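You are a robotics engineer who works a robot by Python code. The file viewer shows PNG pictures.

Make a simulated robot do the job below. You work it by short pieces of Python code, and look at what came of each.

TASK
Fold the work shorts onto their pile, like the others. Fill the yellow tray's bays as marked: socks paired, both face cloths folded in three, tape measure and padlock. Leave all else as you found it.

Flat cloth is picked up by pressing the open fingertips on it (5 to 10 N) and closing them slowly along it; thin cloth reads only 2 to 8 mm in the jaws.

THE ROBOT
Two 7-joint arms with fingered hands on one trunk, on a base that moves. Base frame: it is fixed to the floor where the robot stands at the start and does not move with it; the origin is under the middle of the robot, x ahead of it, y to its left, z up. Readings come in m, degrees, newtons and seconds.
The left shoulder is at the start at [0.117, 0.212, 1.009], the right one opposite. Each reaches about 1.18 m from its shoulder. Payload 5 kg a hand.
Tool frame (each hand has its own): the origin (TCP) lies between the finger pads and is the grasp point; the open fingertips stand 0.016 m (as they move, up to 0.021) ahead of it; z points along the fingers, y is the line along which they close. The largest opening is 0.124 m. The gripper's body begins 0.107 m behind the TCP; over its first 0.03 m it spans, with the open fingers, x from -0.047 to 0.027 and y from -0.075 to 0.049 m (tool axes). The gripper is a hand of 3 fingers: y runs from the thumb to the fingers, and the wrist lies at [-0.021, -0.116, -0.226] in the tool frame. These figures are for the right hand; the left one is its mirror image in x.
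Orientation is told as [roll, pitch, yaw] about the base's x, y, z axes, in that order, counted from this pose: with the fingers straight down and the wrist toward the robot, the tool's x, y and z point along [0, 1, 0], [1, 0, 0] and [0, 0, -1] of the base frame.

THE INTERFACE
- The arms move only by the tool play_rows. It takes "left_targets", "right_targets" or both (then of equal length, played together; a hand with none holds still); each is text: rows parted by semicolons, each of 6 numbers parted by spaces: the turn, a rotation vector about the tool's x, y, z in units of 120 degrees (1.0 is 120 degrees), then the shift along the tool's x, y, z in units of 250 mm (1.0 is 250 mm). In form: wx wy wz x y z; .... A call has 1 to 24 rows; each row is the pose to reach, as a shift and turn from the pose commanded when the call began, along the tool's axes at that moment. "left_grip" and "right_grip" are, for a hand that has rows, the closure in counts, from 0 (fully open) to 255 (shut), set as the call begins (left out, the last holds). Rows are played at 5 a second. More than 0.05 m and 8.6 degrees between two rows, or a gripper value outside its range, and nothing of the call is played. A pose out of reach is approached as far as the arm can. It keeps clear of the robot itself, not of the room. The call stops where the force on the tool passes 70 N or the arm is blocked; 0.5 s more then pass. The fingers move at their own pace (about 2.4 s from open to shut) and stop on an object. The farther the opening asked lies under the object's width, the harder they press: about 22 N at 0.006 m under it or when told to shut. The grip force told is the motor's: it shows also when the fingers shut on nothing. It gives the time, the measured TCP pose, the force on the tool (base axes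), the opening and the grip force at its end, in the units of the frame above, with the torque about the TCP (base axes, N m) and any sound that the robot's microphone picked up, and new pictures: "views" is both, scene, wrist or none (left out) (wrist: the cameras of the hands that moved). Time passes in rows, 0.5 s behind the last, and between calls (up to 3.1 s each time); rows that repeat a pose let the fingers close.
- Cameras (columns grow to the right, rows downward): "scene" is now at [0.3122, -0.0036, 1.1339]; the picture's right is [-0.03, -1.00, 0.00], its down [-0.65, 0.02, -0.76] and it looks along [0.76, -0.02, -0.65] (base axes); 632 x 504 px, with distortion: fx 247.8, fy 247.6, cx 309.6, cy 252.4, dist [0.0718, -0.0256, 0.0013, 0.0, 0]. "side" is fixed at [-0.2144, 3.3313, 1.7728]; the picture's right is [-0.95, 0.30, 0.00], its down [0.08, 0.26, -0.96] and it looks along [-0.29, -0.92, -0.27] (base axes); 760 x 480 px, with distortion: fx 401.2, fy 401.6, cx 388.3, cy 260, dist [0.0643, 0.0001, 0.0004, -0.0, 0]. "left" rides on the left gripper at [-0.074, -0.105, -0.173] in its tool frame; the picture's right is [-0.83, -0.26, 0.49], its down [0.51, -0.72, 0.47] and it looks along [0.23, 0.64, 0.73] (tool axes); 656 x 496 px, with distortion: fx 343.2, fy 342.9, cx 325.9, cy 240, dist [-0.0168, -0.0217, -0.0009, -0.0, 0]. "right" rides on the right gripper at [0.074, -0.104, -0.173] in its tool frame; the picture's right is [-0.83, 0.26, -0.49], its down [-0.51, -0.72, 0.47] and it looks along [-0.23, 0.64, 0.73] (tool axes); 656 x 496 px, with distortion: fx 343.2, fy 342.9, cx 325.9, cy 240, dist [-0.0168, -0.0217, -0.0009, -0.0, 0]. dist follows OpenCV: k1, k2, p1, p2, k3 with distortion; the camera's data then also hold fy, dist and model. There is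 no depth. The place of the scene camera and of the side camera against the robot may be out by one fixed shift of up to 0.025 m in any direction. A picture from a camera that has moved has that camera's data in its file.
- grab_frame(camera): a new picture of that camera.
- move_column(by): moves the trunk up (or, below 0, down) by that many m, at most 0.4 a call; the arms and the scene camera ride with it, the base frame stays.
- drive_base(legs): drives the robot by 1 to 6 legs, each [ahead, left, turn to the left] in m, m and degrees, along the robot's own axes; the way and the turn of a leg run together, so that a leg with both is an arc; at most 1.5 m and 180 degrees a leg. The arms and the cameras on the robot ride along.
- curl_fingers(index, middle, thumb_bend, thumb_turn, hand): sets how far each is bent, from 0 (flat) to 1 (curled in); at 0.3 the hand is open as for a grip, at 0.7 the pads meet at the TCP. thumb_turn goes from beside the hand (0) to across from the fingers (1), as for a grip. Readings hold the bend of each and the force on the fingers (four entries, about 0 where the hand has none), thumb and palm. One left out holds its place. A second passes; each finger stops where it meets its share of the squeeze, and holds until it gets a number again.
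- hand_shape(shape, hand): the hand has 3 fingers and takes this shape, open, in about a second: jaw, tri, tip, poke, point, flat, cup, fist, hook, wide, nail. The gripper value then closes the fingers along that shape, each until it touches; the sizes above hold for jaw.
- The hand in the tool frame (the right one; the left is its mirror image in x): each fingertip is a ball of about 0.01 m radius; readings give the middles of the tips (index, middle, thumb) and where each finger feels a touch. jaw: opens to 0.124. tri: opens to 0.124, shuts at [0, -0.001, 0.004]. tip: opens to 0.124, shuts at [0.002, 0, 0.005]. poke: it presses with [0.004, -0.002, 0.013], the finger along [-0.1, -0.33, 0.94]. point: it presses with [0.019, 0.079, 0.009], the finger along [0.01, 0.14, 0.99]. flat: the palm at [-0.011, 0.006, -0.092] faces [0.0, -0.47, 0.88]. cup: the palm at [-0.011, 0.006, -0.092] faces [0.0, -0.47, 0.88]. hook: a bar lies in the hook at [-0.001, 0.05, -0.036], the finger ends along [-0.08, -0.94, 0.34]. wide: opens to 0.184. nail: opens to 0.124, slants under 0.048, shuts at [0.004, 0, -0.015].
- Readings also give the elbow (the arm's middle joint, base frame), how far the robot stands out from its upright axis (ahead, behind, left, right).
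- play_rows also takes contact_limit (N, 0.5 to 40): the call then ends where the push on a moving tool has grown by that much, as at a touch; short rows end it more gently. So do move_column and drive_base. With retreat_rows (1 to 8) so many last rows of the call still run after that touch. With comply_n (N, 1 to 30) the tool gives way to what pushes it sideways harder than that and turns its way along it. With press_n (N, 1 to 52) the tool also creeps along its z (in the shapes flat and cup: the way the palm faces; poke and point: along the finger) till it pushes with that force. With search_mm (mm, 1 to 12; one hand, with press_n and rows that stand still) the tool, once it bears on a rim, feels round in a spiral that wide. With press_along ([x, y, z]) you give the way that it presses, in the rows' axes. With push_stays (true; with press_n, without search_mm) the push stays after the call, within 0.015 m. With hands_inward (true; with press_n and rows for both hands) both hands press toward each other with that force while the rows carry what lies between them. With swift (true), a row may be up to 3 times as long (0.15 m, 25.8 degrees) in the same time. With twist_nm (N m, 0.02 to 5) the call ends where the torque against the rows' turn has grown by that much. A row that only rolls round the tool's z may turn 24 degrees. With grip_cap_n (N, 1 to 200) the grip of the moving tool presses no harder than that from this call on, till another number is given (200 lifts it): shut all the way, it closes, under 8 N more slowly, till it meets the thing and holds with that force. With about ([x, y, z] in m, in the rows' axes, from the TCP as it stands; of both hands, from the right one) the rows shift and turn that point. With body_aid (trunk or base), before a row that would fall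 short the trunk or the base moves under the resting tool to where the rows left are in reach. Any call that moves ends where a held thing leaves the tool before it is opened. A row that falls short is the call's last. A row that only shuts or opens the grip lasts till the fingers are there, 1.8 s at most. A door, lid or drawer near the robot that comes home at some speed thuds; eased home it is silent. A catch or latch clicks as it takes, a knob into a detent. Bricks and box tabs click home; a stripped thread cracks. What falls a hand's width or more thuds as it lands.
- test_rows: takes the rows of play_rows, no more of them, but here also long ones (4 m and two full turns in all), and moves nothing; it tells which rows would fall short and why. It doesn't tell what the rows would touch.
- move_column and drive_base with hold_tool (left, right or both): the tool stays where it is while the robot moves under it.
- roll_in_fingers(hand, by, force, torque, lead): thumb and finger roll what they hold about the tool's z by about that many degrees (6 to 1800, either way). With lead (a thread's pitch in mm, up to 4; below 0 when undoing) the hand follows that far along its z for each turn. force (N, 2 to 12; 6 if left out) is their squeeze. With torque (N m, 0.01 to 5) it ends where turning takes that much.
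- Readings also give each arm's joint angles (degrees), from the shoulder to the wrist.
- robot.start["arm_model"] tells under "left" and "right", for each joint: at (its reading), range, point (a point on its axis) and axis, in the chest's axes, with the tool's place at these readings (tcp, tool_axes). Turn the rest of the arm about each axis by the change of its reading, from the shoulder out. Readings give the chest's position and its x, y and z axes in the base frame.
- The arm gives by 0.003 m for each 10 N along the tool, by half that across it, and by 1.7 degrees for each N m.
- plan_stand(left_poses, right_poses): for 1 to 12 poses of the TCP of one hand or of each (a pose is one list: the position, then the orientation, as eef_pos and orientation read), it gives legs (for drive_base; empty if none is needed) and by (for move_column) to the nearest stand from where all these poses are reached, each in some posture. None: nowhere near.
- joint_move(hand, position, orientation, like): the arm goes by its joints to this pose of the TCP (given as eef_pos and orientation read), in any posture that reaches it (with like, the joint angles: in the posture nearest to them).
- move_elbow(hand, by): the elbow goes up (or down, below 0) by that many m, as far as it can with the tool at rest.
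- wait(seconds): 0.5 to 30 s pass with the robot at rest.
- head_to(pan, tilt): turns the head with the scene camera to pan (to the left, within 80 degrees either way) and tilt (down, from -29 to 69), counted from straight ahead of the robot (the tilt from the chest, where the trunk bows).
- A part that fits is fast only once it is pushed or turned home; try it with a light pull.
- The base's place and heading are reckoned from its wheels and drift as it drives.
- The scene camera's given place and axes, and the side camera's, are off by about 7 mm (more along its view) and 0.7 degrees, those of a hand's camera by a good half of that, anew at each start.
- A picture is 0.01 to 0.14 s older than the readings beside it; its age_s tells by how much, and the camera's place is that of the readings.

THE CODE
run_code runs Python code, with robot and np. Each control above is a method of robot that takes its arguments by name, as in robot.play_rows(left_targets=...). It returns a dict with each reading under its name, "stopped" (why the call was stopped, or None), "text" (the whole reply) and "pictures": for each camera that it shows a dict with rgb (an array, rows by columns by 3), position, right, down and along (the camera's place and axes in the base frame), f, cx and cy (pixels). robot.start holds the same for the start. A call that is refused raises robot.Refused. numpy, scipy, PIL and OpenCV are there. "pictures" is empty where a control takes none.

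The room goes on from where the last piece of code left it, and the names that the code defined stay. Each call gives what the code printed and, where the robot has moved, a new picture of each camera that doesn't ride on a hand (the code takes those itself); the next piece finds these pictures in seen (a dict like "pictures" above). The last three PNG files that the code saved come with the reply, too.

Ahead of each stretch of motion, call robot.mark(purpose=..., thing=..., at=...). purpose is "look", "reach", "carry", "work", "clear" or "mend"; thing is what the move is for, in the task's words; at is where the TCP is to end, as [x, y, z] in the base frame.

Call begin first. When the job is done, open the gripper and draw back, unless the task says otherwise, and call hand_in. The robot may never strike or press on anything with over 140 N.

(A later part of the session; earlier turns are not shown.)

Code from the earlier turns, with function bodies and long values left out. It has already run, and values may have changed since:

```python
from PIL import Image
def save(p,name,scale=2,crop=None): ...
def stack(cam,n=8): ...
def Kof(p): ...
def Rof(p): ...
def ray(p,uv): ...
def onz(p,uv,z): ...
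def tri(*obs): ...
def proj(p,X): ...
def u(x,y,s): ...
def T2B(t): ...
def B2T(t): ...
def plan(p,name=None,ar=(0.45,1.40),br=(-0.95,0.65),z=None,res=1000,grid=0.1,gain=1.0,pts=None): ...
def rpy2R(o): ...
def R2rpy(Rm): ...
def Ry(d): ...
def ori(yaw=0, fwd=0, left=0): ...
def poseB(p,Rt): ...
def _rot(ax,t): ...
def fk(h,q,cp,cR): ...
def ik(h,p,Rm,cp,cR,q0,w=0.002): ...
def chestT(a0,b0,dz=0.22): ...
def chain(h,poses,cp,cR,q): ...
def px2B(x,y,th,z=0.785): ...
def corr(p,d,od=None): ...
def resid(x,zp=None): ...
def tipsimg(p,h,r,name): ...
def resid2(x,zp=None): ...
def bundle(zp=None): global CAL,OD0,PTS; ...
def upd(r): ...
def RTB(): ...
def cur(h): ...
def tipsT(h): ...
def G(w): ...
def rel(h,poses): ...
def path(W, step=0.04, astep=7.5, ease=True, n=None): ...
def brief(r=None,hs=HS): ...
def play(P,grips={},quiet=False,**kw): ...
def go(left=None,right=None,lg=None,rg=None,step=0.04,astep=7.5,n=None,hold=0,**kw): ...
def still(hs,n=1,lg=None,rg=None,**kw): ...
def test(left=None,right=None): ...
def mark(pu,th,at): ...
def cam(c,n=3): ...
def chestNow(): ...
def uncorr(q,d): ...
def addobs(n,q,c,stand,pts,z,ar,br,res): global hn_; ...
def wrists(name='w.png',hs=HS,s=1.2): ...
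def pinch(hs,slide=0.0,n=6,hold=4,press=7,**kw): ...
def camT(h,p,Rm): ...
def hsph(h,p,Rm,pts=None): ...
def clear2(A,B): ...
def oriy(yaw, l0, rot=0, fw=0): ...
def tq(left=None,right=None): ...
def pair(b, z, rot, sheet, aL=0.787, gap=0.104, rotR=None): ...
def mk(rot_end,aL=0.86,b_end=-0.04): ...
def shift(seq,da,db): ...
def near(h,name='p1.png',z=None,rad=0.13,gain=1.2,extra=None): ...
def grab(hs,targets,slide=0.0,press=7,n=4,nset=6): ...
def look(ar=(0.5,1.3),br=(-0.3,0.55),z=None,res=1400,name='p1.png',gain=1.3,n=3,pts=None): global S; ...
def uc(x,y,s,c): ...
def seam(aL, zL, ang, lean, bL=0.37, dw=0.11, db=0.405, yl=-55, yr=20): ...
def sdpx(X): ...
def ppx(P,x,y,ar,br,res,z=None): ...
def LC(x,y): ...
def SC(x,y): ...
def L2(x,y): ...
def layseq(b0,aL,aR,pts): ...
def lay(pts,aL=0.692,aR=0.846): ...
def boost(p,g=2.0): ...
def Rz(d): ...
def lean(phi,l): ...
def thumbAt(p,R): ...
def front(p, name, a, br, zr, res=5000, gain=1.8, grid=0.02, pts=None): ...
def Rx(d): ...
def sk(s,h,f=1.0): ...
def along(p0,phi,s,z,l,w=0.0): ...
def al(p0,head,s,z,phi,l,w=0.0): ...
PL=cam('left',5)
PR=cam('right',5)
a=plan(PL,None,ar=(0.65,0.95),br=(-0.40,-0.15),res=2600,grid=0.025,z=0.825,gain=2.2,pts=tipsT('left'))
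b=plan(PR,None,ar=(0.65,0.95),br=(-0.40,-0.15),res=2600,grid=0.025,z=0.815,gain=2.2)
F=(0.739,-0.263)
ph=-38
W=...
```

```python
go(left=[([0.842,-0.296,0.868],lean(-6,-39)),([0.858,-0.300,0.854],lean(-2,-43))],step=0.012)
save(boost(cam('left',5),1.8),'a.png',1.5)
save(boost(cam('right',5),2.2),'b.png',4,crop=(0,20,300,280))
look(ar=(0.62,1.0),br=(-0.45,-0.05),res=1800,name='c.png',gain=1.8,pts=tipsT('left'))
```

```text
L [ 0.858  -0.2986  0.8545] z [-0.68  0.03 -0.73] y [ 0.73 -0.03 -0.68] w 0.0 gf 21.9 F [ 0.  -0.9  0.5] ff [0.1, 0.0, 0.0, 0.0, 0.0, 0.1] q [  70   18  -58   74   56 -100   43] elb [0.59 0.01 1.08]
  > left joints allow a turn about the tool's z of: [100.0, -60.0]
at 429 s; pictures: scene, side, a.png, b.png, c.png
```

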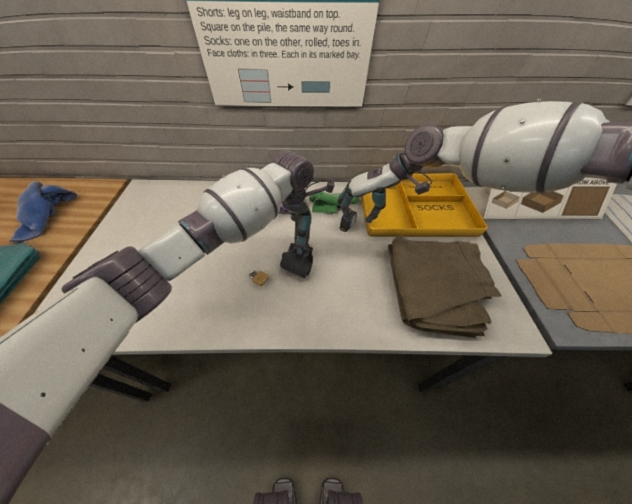

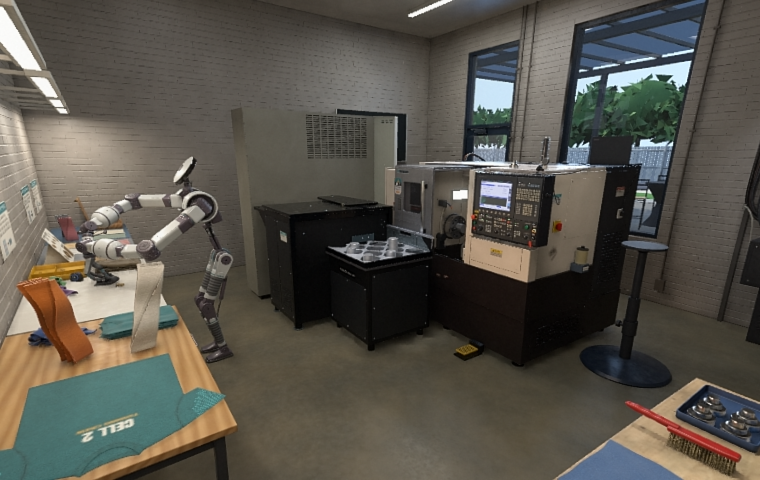

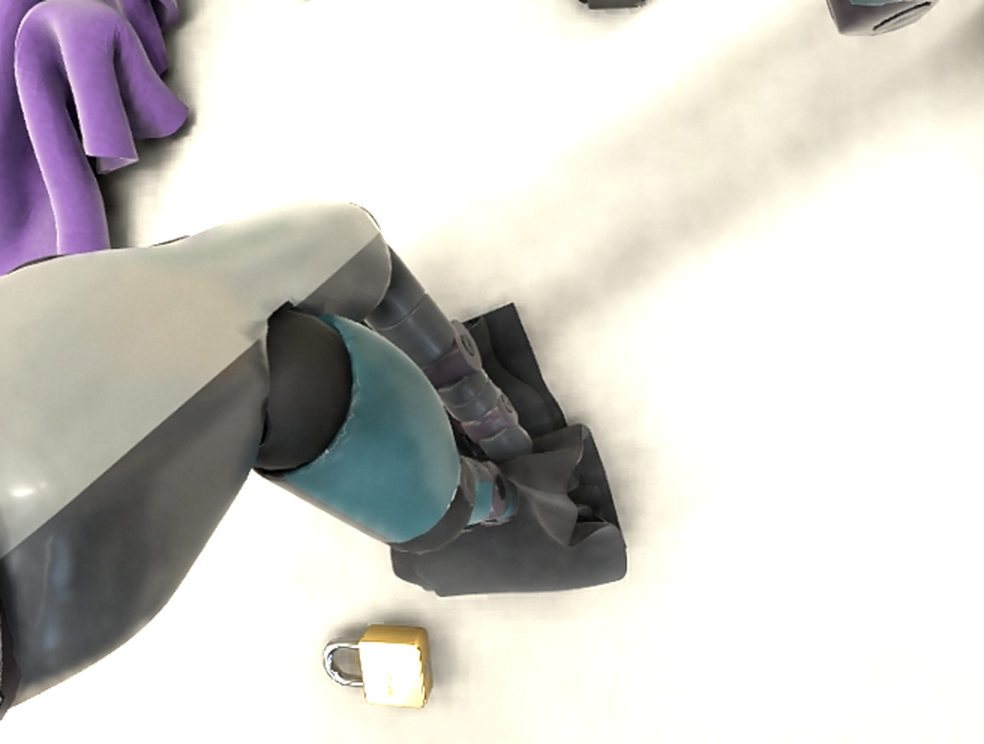

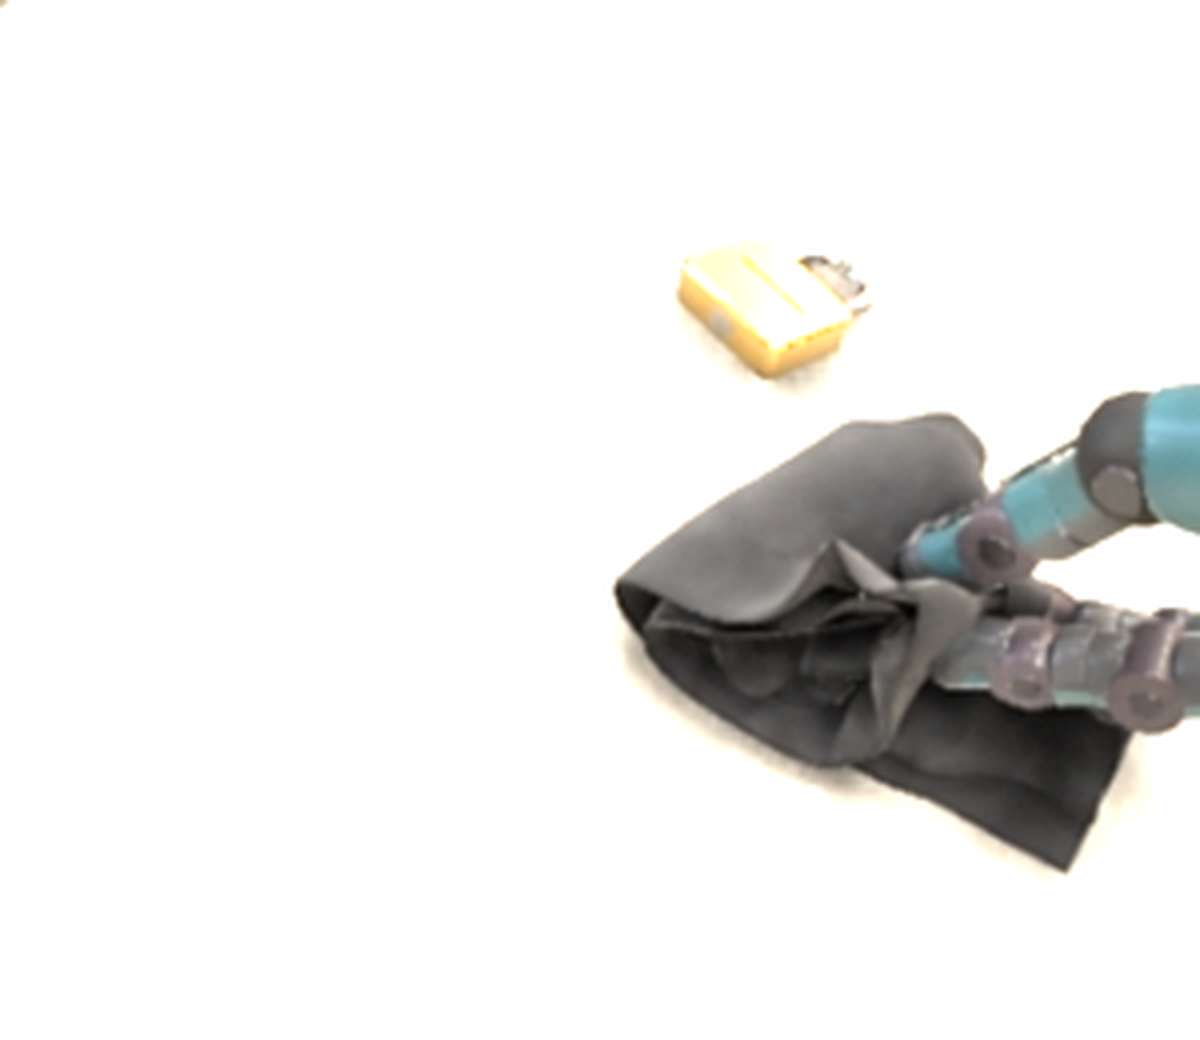

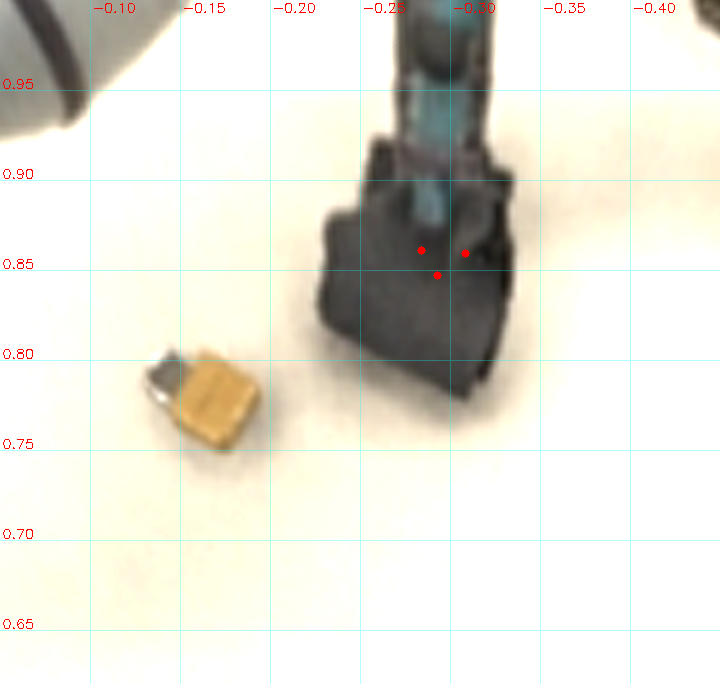

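```python
mark('clear','socks',[0.805,-0.28,0.90])
still(['left'],n=2,lg=G(0.024),quiet=True)
L=[([0.882,-0.301,0.854],lean(-2,-43)),([0.90,-0.302,0.884],lean(-2,-38)),([0.86,-0.292,0.918],lean(-10,-14)),([0.808,-0.28,0.905],lean(-18,10))]
print(tq(left=L))
go(left=L,step=0.025)
PL=cam('left',5); PR=cam('right',5)
a=plan(PL,None,ar=(0.70,0.95),br=(-0.40,-0.15),res=2800,grid=0.025,z=0.825,gain=2.2,pts=tipsT('left'))
b=plan(PR,None,ar=(0.70,0.95),br=(-0.40,-0.15),res=2800,grid=0.025,z=0.815,gain=2.2)
Image.fromarray(np.hstack([a,b])).save('a.png')
save(boost(PR,2.2),'b.png',5,crop=(100,70,300,260))
look(ar=(0.62,1.0),br=(-0.45,-0.05),res=1800,name='c.png',gain=1.8,pts=tipsT('left'))
```

```text
every row is in reach
L [ 0.8083 -0.2796  0.9055] z [ 0.16 -0.05 -0.99] y [ 0.94 -0.3   0.17] w 0.0269 gf 0.0 F [ 0.   0.  -0.1] ff [0.0, 0.0, 0.0, 0.1, 0.1, 0.0] q [ 56  41 -61 120  19 -69  52] elb [0.46 0.18 1.05]
  > left joints allow a turn about the tool's z of: [230.0, -110.0]
at 434 s; pictures: scene, side, a.png, b.png, c.png
```

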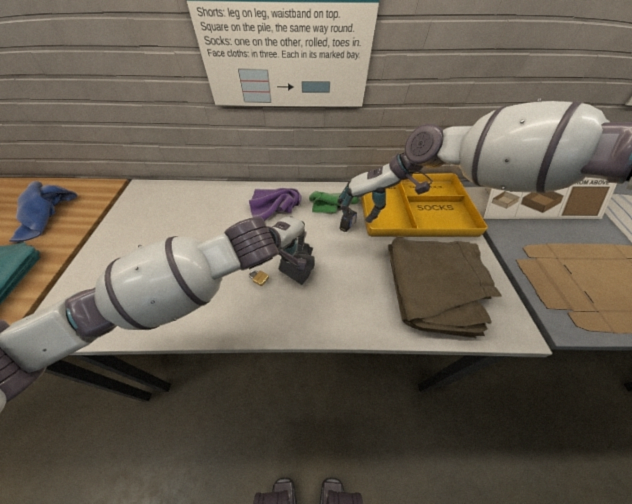

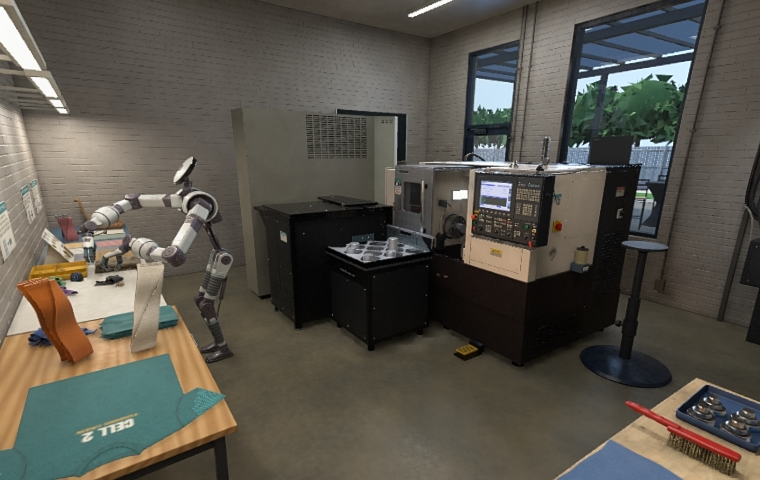

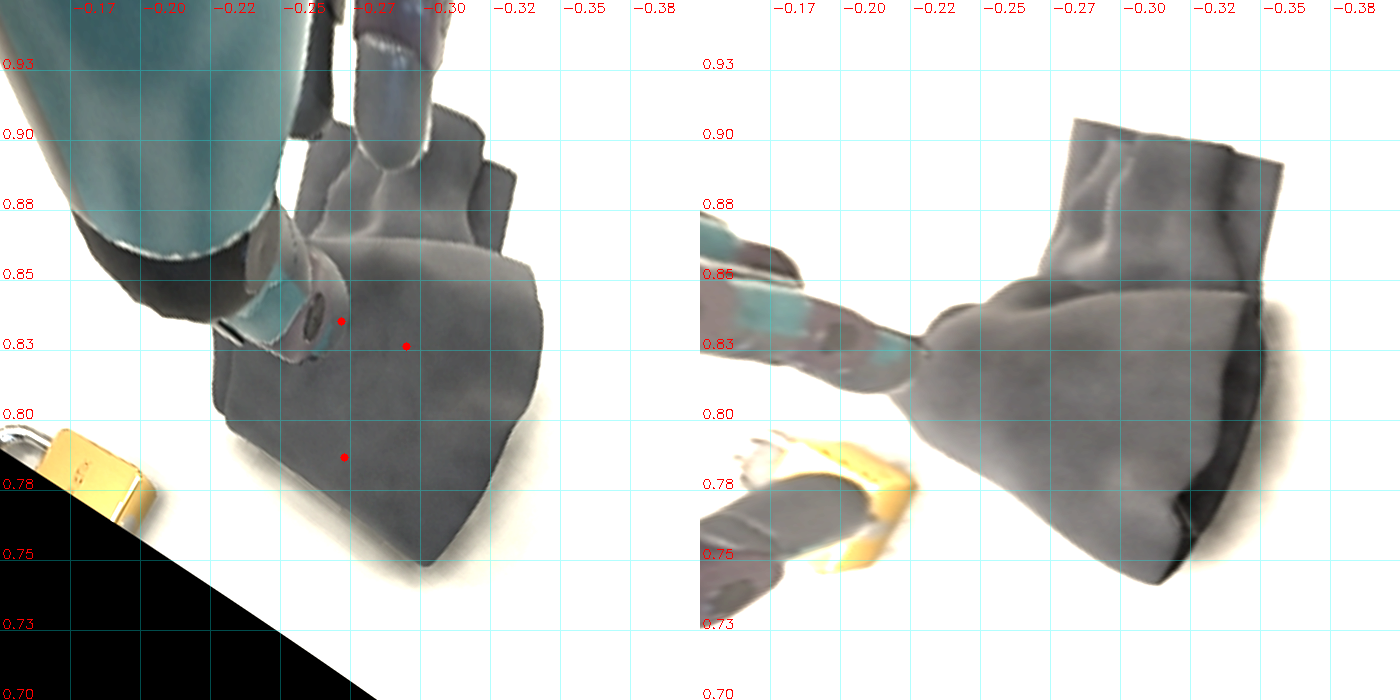

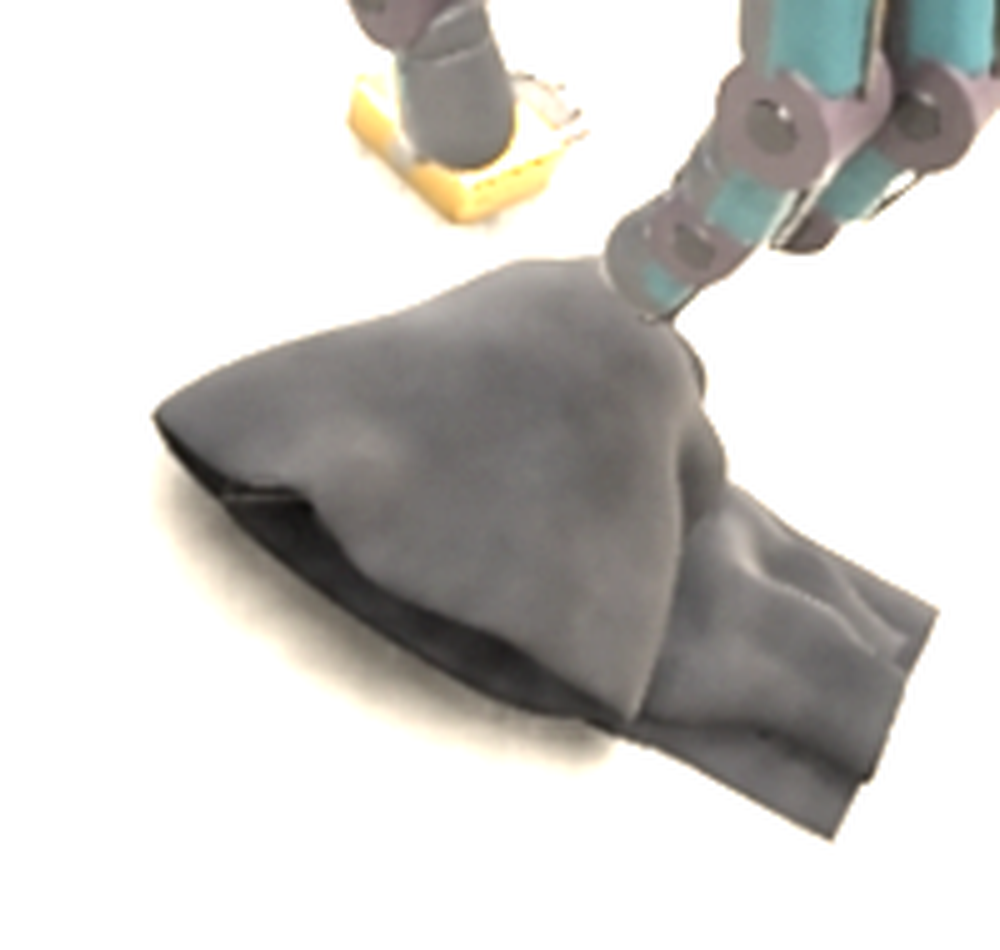

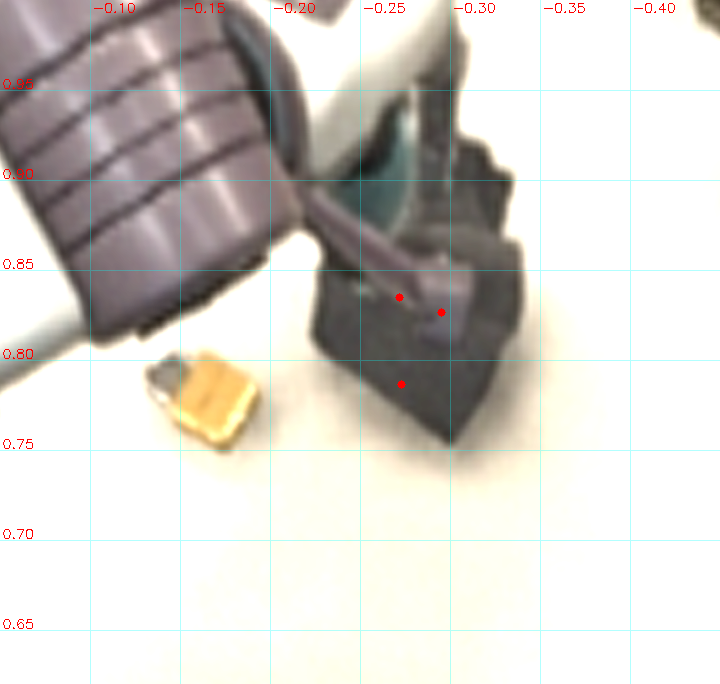

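```python
F=(0.785,-0.282); ph=-28
mark('reach','socks',al(F,ph,0,0.826,ph,12)[0])
W=[([0.795,-0.285,0.848],lean(-26,6)),([0.816,-0.288,0.871],lean(-19,-8)),([0.842,-0.290,0.887],lean(-12,-20)),([0.873,-0.292,0.884],lean(-4,-32)),([0.896,-0.293,0.870],lean(2,-38)),([0.912,-0.293,0.852],lean(6,-41)),([0.936,-0.291,0.852],lean(6,-41)),([0.95,-0.289,0.885],lean(6,-36))]
print(tq(left=[al(F,ph,0,0.826,ph,12)]+W))
go(left=[al(F,ph,-0.002,0.866,ph,12)],lg=G(0.04),quiet=True)
go(left=[al(F,ph,0,0.826,ph,12)],contact_limit=4,step=0.012)
near('left','a.png',z=0.825,rad=0.1,gain=1.8)
save(boost(cam('right',5),2.2),'b.png',5,crop=(100,70,300,260))
```

```text
every row is in reach
STOPPED: stopped in row 5 (left hand): the force on the tool changed by as much as was asked; the commanded pose now lies on the row's line, as far along as the tool got
L [ 0.7846 -0.2814  0.8317] z [ 0.19 -0.1  -0.98] y [ 0.86 -0.46  0.21] w 0.0411 gf 0.1 F [-0.2  0.1  4. ] ff [0.0, 0.0, 0.0, 0.1, 0.0, 0.1] q [ 50  44 -64 116  16 -53  46] elb [0.43 0.19 1.04]
  > left joints allow a turn about the tool's z of: [250.0, -130.0]
at 437 s; pictures: scene, side, a.png, b.png
```

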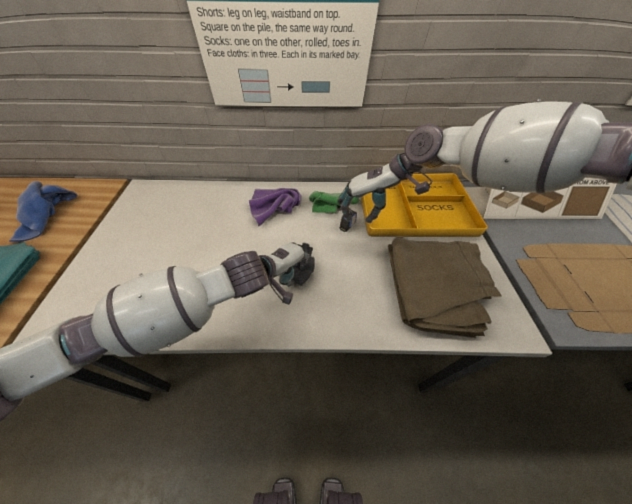

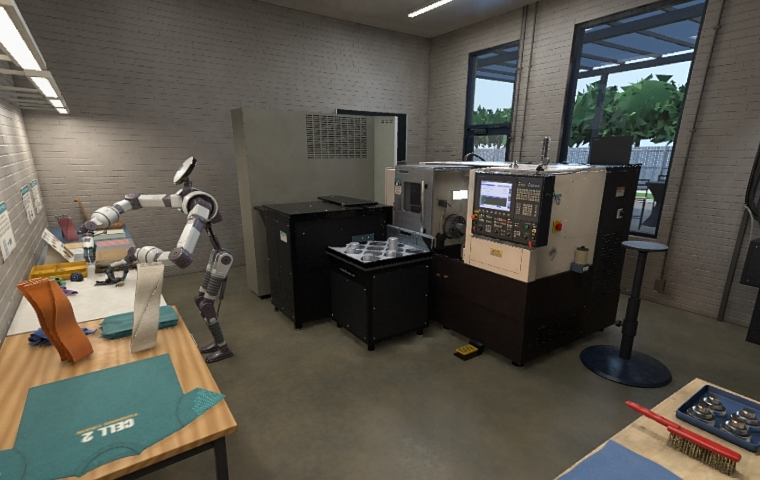

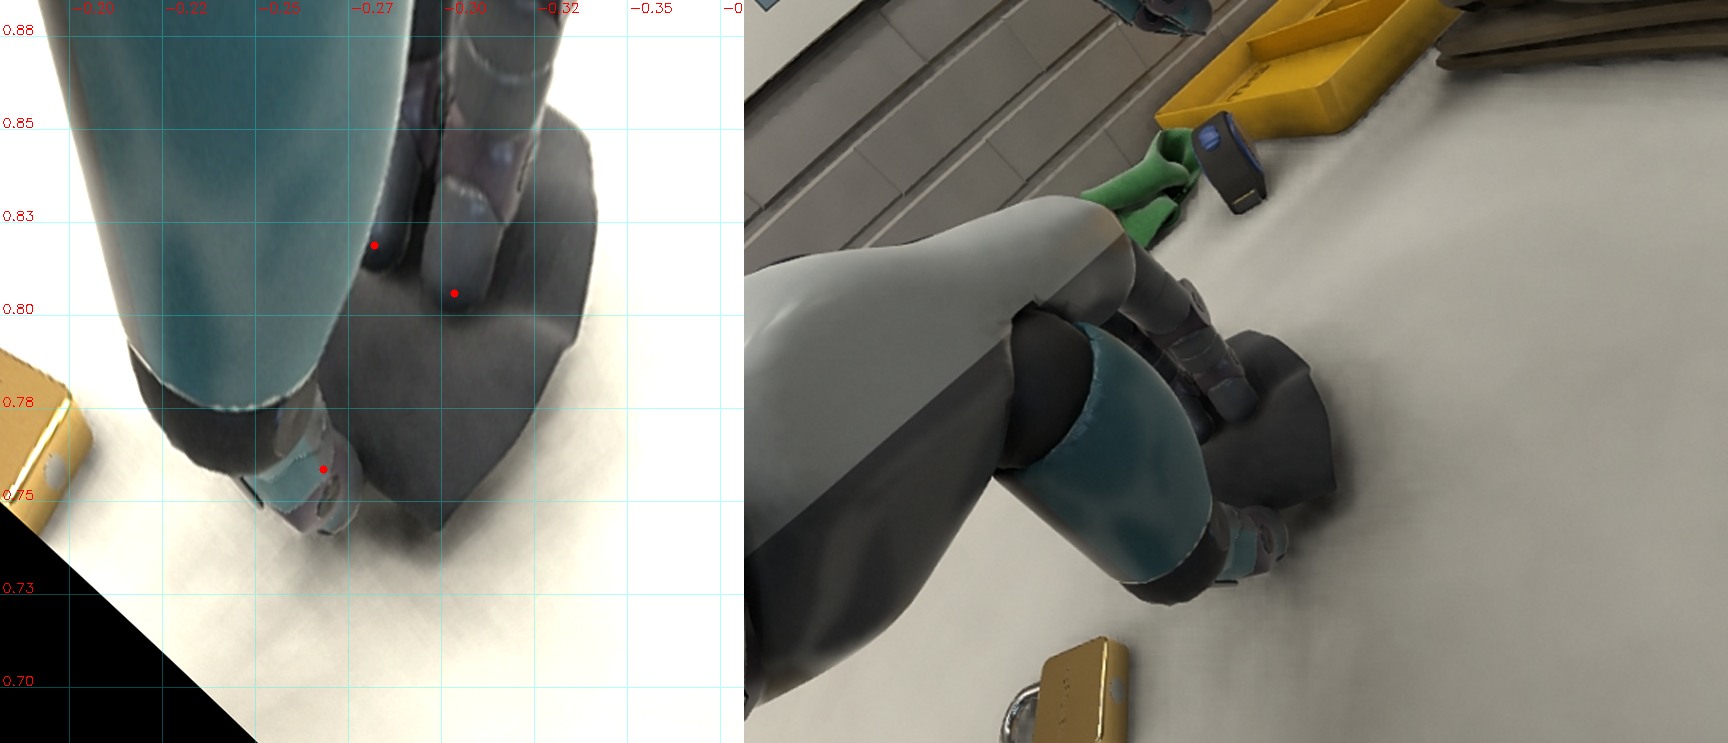

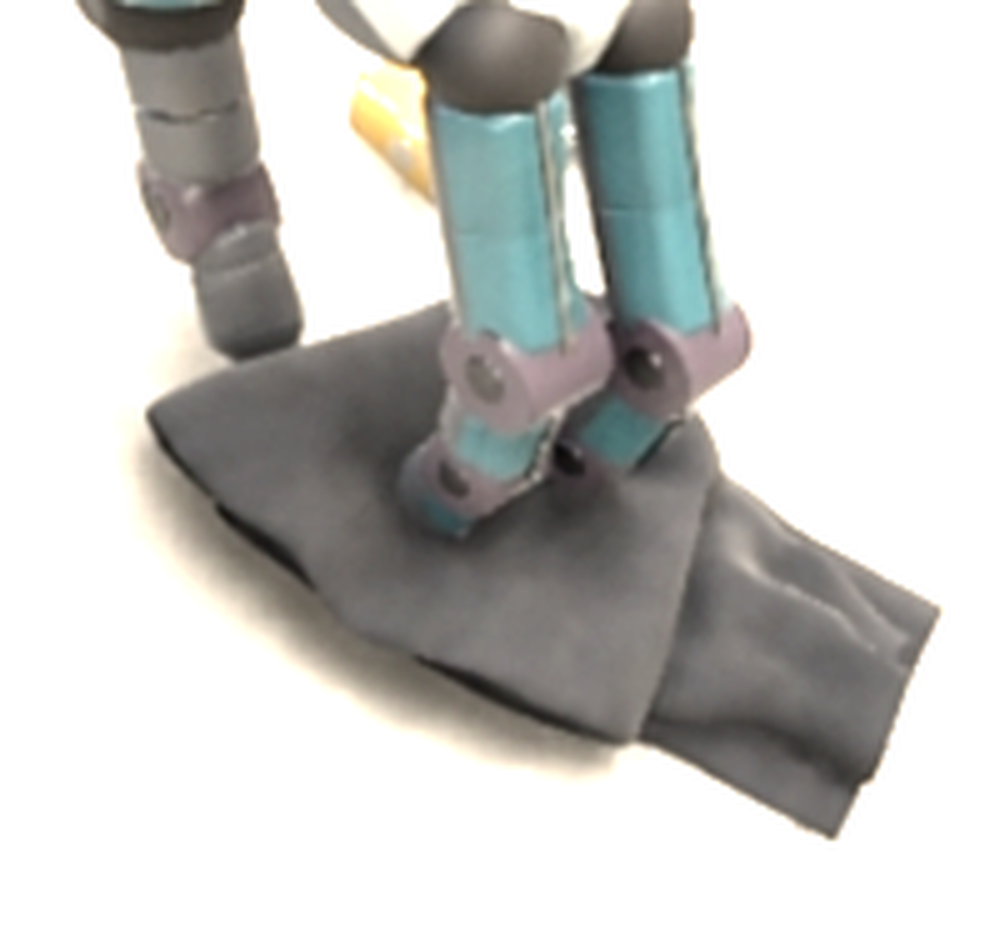

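```python
still(['left'],n=6,lg=255)
mark('work','socks',[0.912,-0.293,0.852])
go(left=W[:4],step=0.012)
save(boost(cam('left',5),1.8),'a.png',1.5)
save(boost(cam('right',5),2.2),'b.png',5,crop=(100,70,320,280))
look(ar=(0.68,1.05),br=(-0.45,-0.05),res=1800,name='c.png',gain=1.8,pts=tipsT('left'))
```

```text
L [ 0.7855 -0.2819  0.834 ] z [ 0.19 -0.1  -0.98] y [ 0.86 -0.46  0.21] w 0.0014 gf 21.9 F [ 1.3 -0.8  7.3] ff [0.0, 0.1, 0.1, 0.0, 0.1, 0.1] q [ 50  44 -64 116  16 -53  46] elb [0.43 0.19 1.04]
  > left_mean force: [1.1, -0.25, 6.02]
  > right_mean force: [0.3, -0.17, -0.1]
  > left joints allow a turn about the tool's z of: [250.0, -130.0]
L [ 0.8729 -0.2922  0.8807] z [-0.53  0.04 -0.85] y [ 0.85 -0.06 -0.53] w 0.0 gf 21.9 F [-0.3 -0.5  0. ] ff [0.0, 0.0, 0.1, 0.0, 0.0, 0.0] q [ 71  23 -61  83  53 -95  45] elb [0.59 0.04 1.09]
  > left joints allow a turn about the tool's z of: [120.0, -70.0]
at 442 s; pictures: scene, side, a.png, b.png, c.png
```

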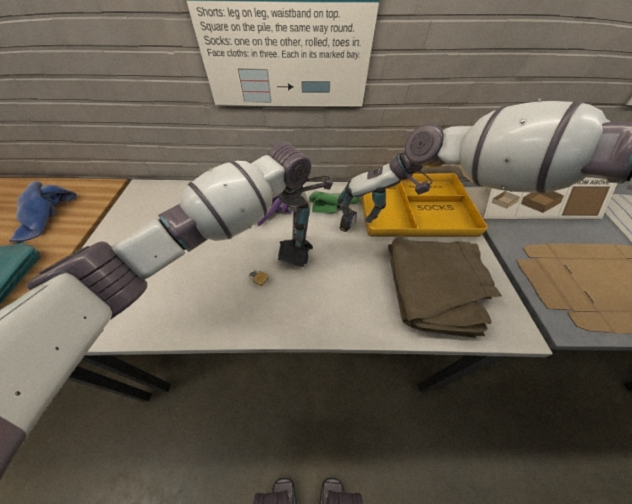

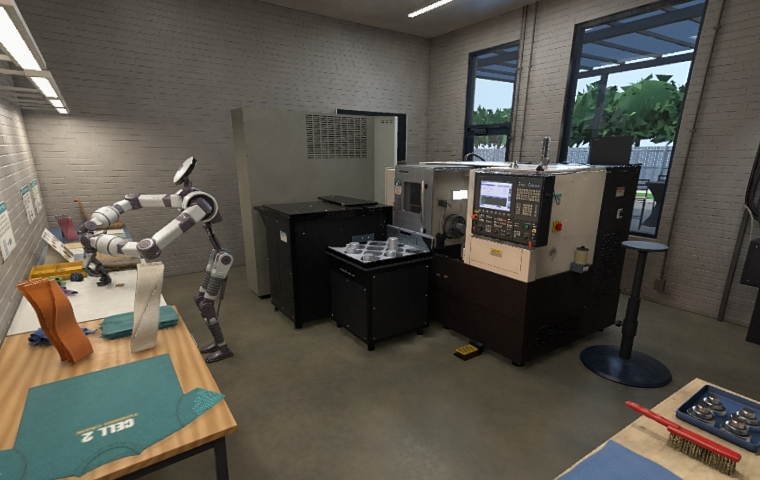

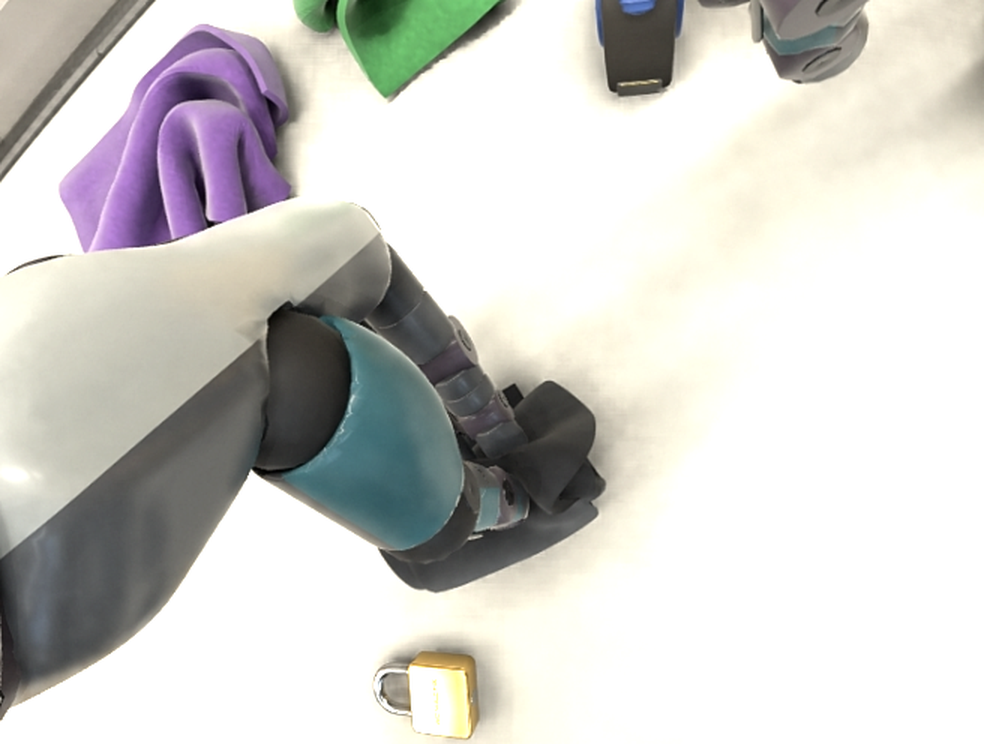

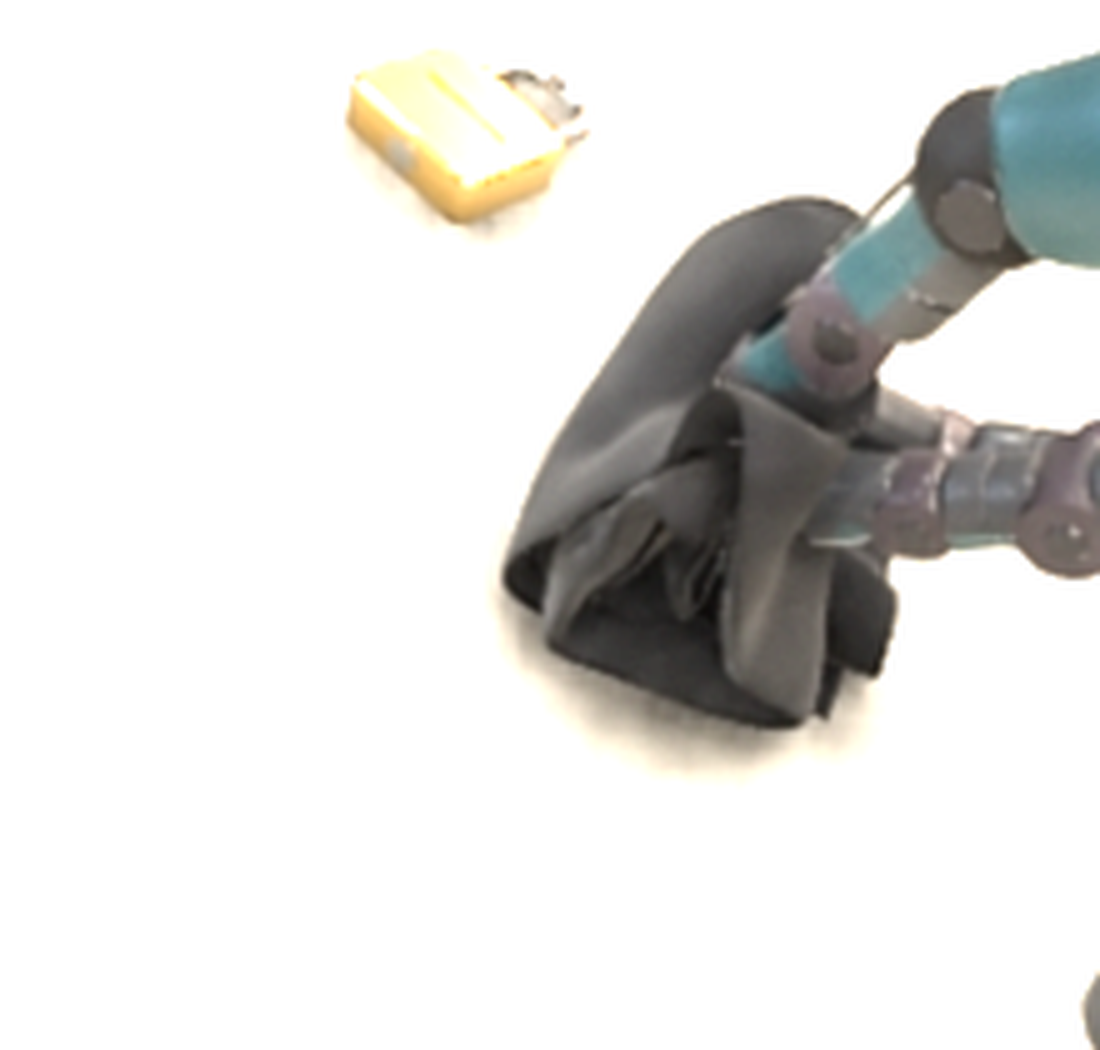

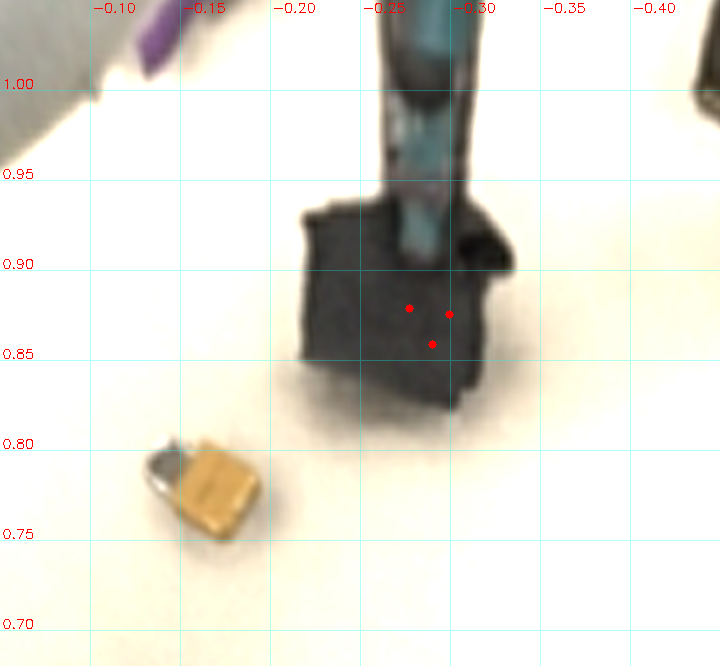

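```python
go(left=[([0.894,-0.294,0.869],lean(2,-38)),([0.908,-0.295,0.852],lean(5,-41))],step=0.012)
save(boost(cam('left',5),1.8),'a.png',1.5)
save(boost(cam('right',5),2.2),'b.png',5,crop=(100,70,320,280))
look(ar=(0.68,1.05),br=(-0.45,-0.05),res=1800,name='c.png',gain=1.8,pts=tipsT('left'))
```

```text
L [ 0.9076 -0.2949  0.852 ] z [-0.65 -0.06 -0.75] y [ 0.75  0.06 -0.66] w 0.0 gf 21.5 F [-0.1 -0.6  0.7] ff [0.1, 0.0, 0.1, 0.1, 0.0, 0.0] q [ 73  16 -60  66  56 -96  45] elb [ 0.61 -0.01  1.1 ]
  > left joints allow a turn about the tool's z of: [90.0, -80.0]
at 444 s; pictures: scene, side, a.png, b.png, c.png
```

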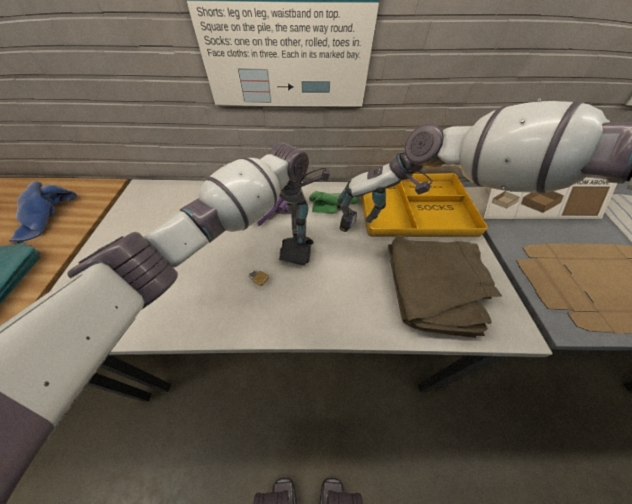

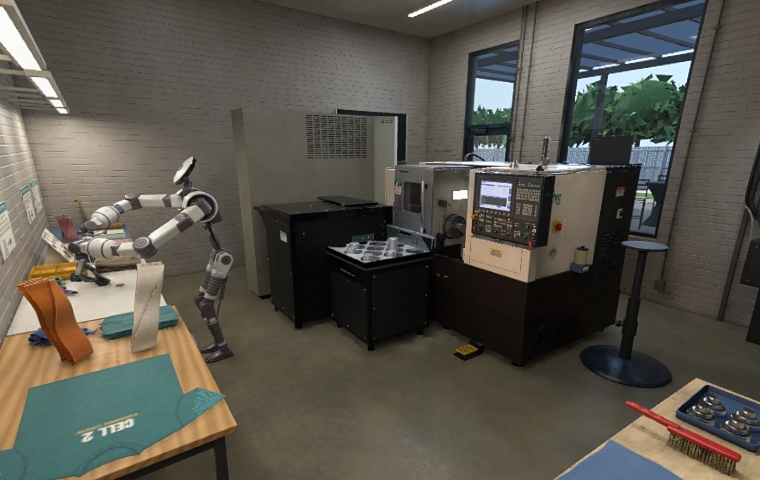

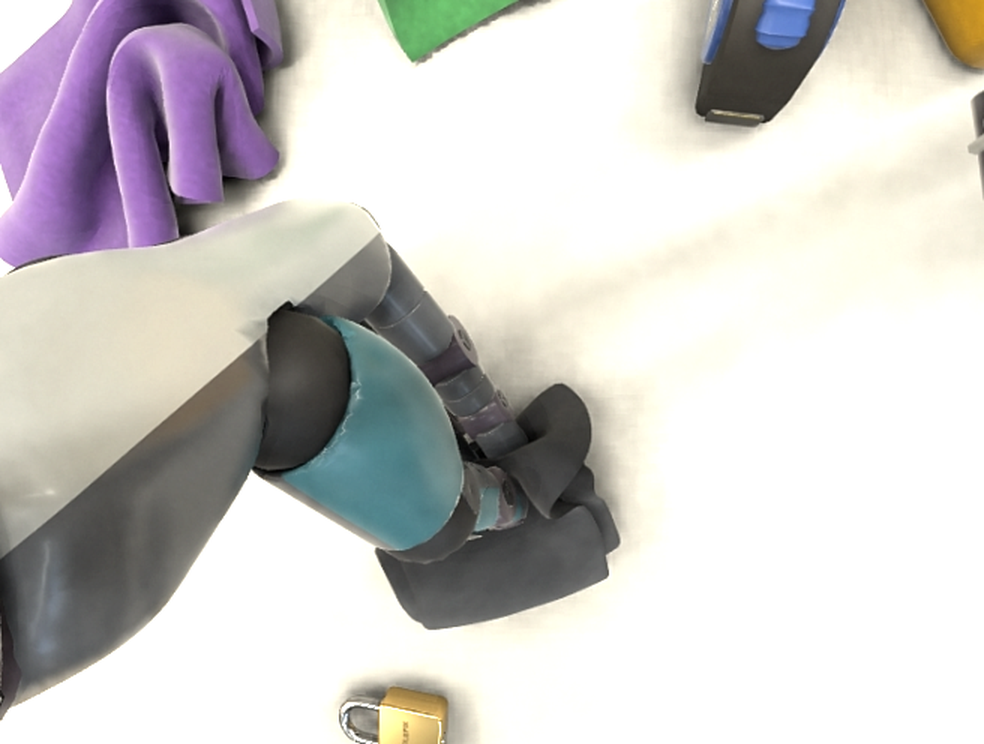

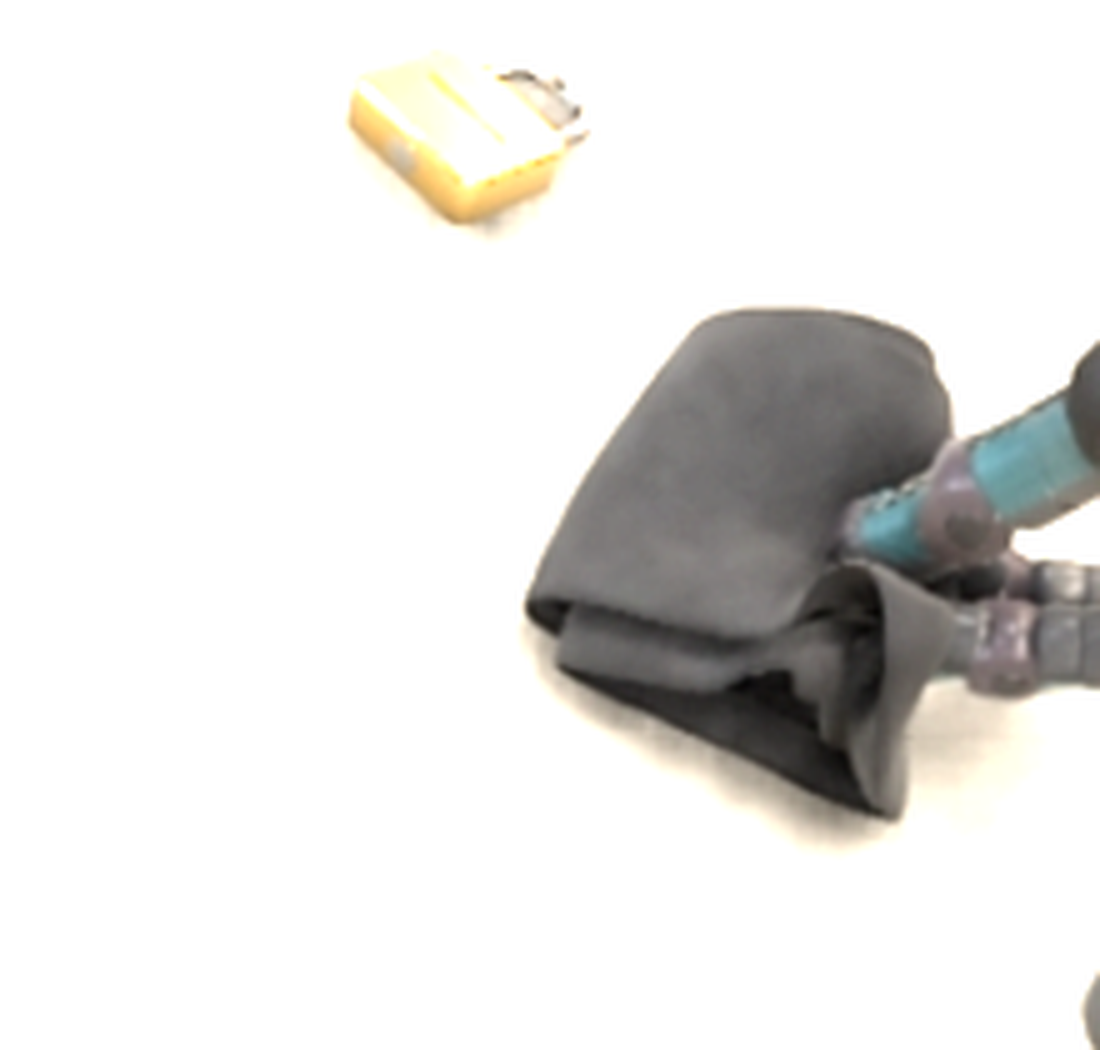

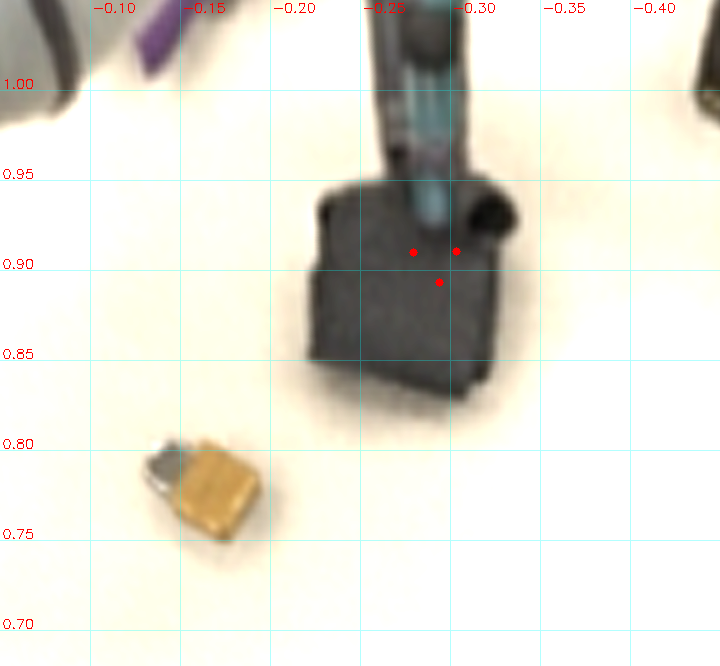

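```python
mark('clear','socks',[0.90,-0.04,0.96])
still(['left'],n=2,lg=G(0.024),quiet=True)
L=[([0.932,-0.293,0.854],lean(5,-41)),([0.948,-0.288,0.886],lean(5,-36)),([0.93,-0.20,0.94],lean(-5,-14)),([0.90,-0.04,0.96],lean(-18,10))]
print(tq(left=L))
go(left=L,step=0.035)
PR=cam('right',5)
b=plan(PR,'a.png',ar=(0.75,1.0),br=(-0.40,-0.15),res=2800,grid=0.025,z=0.815,gain=2.2)
save(boost(PR,2.2),'b.png',5,crop=(100,70,320,280))
look(ar=(0.68,1.30),br=(-0.98,0.0),res=1400,name='c.png',gain=1.5)
```

```text
every row is in reach
L [ 0.8996 -0.0407  0.9603] z [ 0.16 -0.05 -0.99] y [ 0.94 -0.3   0.17] w 0.0245 gf 0.0 F [-0.6 -0.1 -0.2] ff [0.0, 0.0, 0.0, 0.0, 0.1, 0.0] q [ 58  60 -52 108  46 -50  30] elb [0.4  0.29 1.16]
  > left joints allow a turn about the tool's z of: [190.0, -90.0]
at 447 s; pictures: scene, side, a.png, b.png, c.png
```

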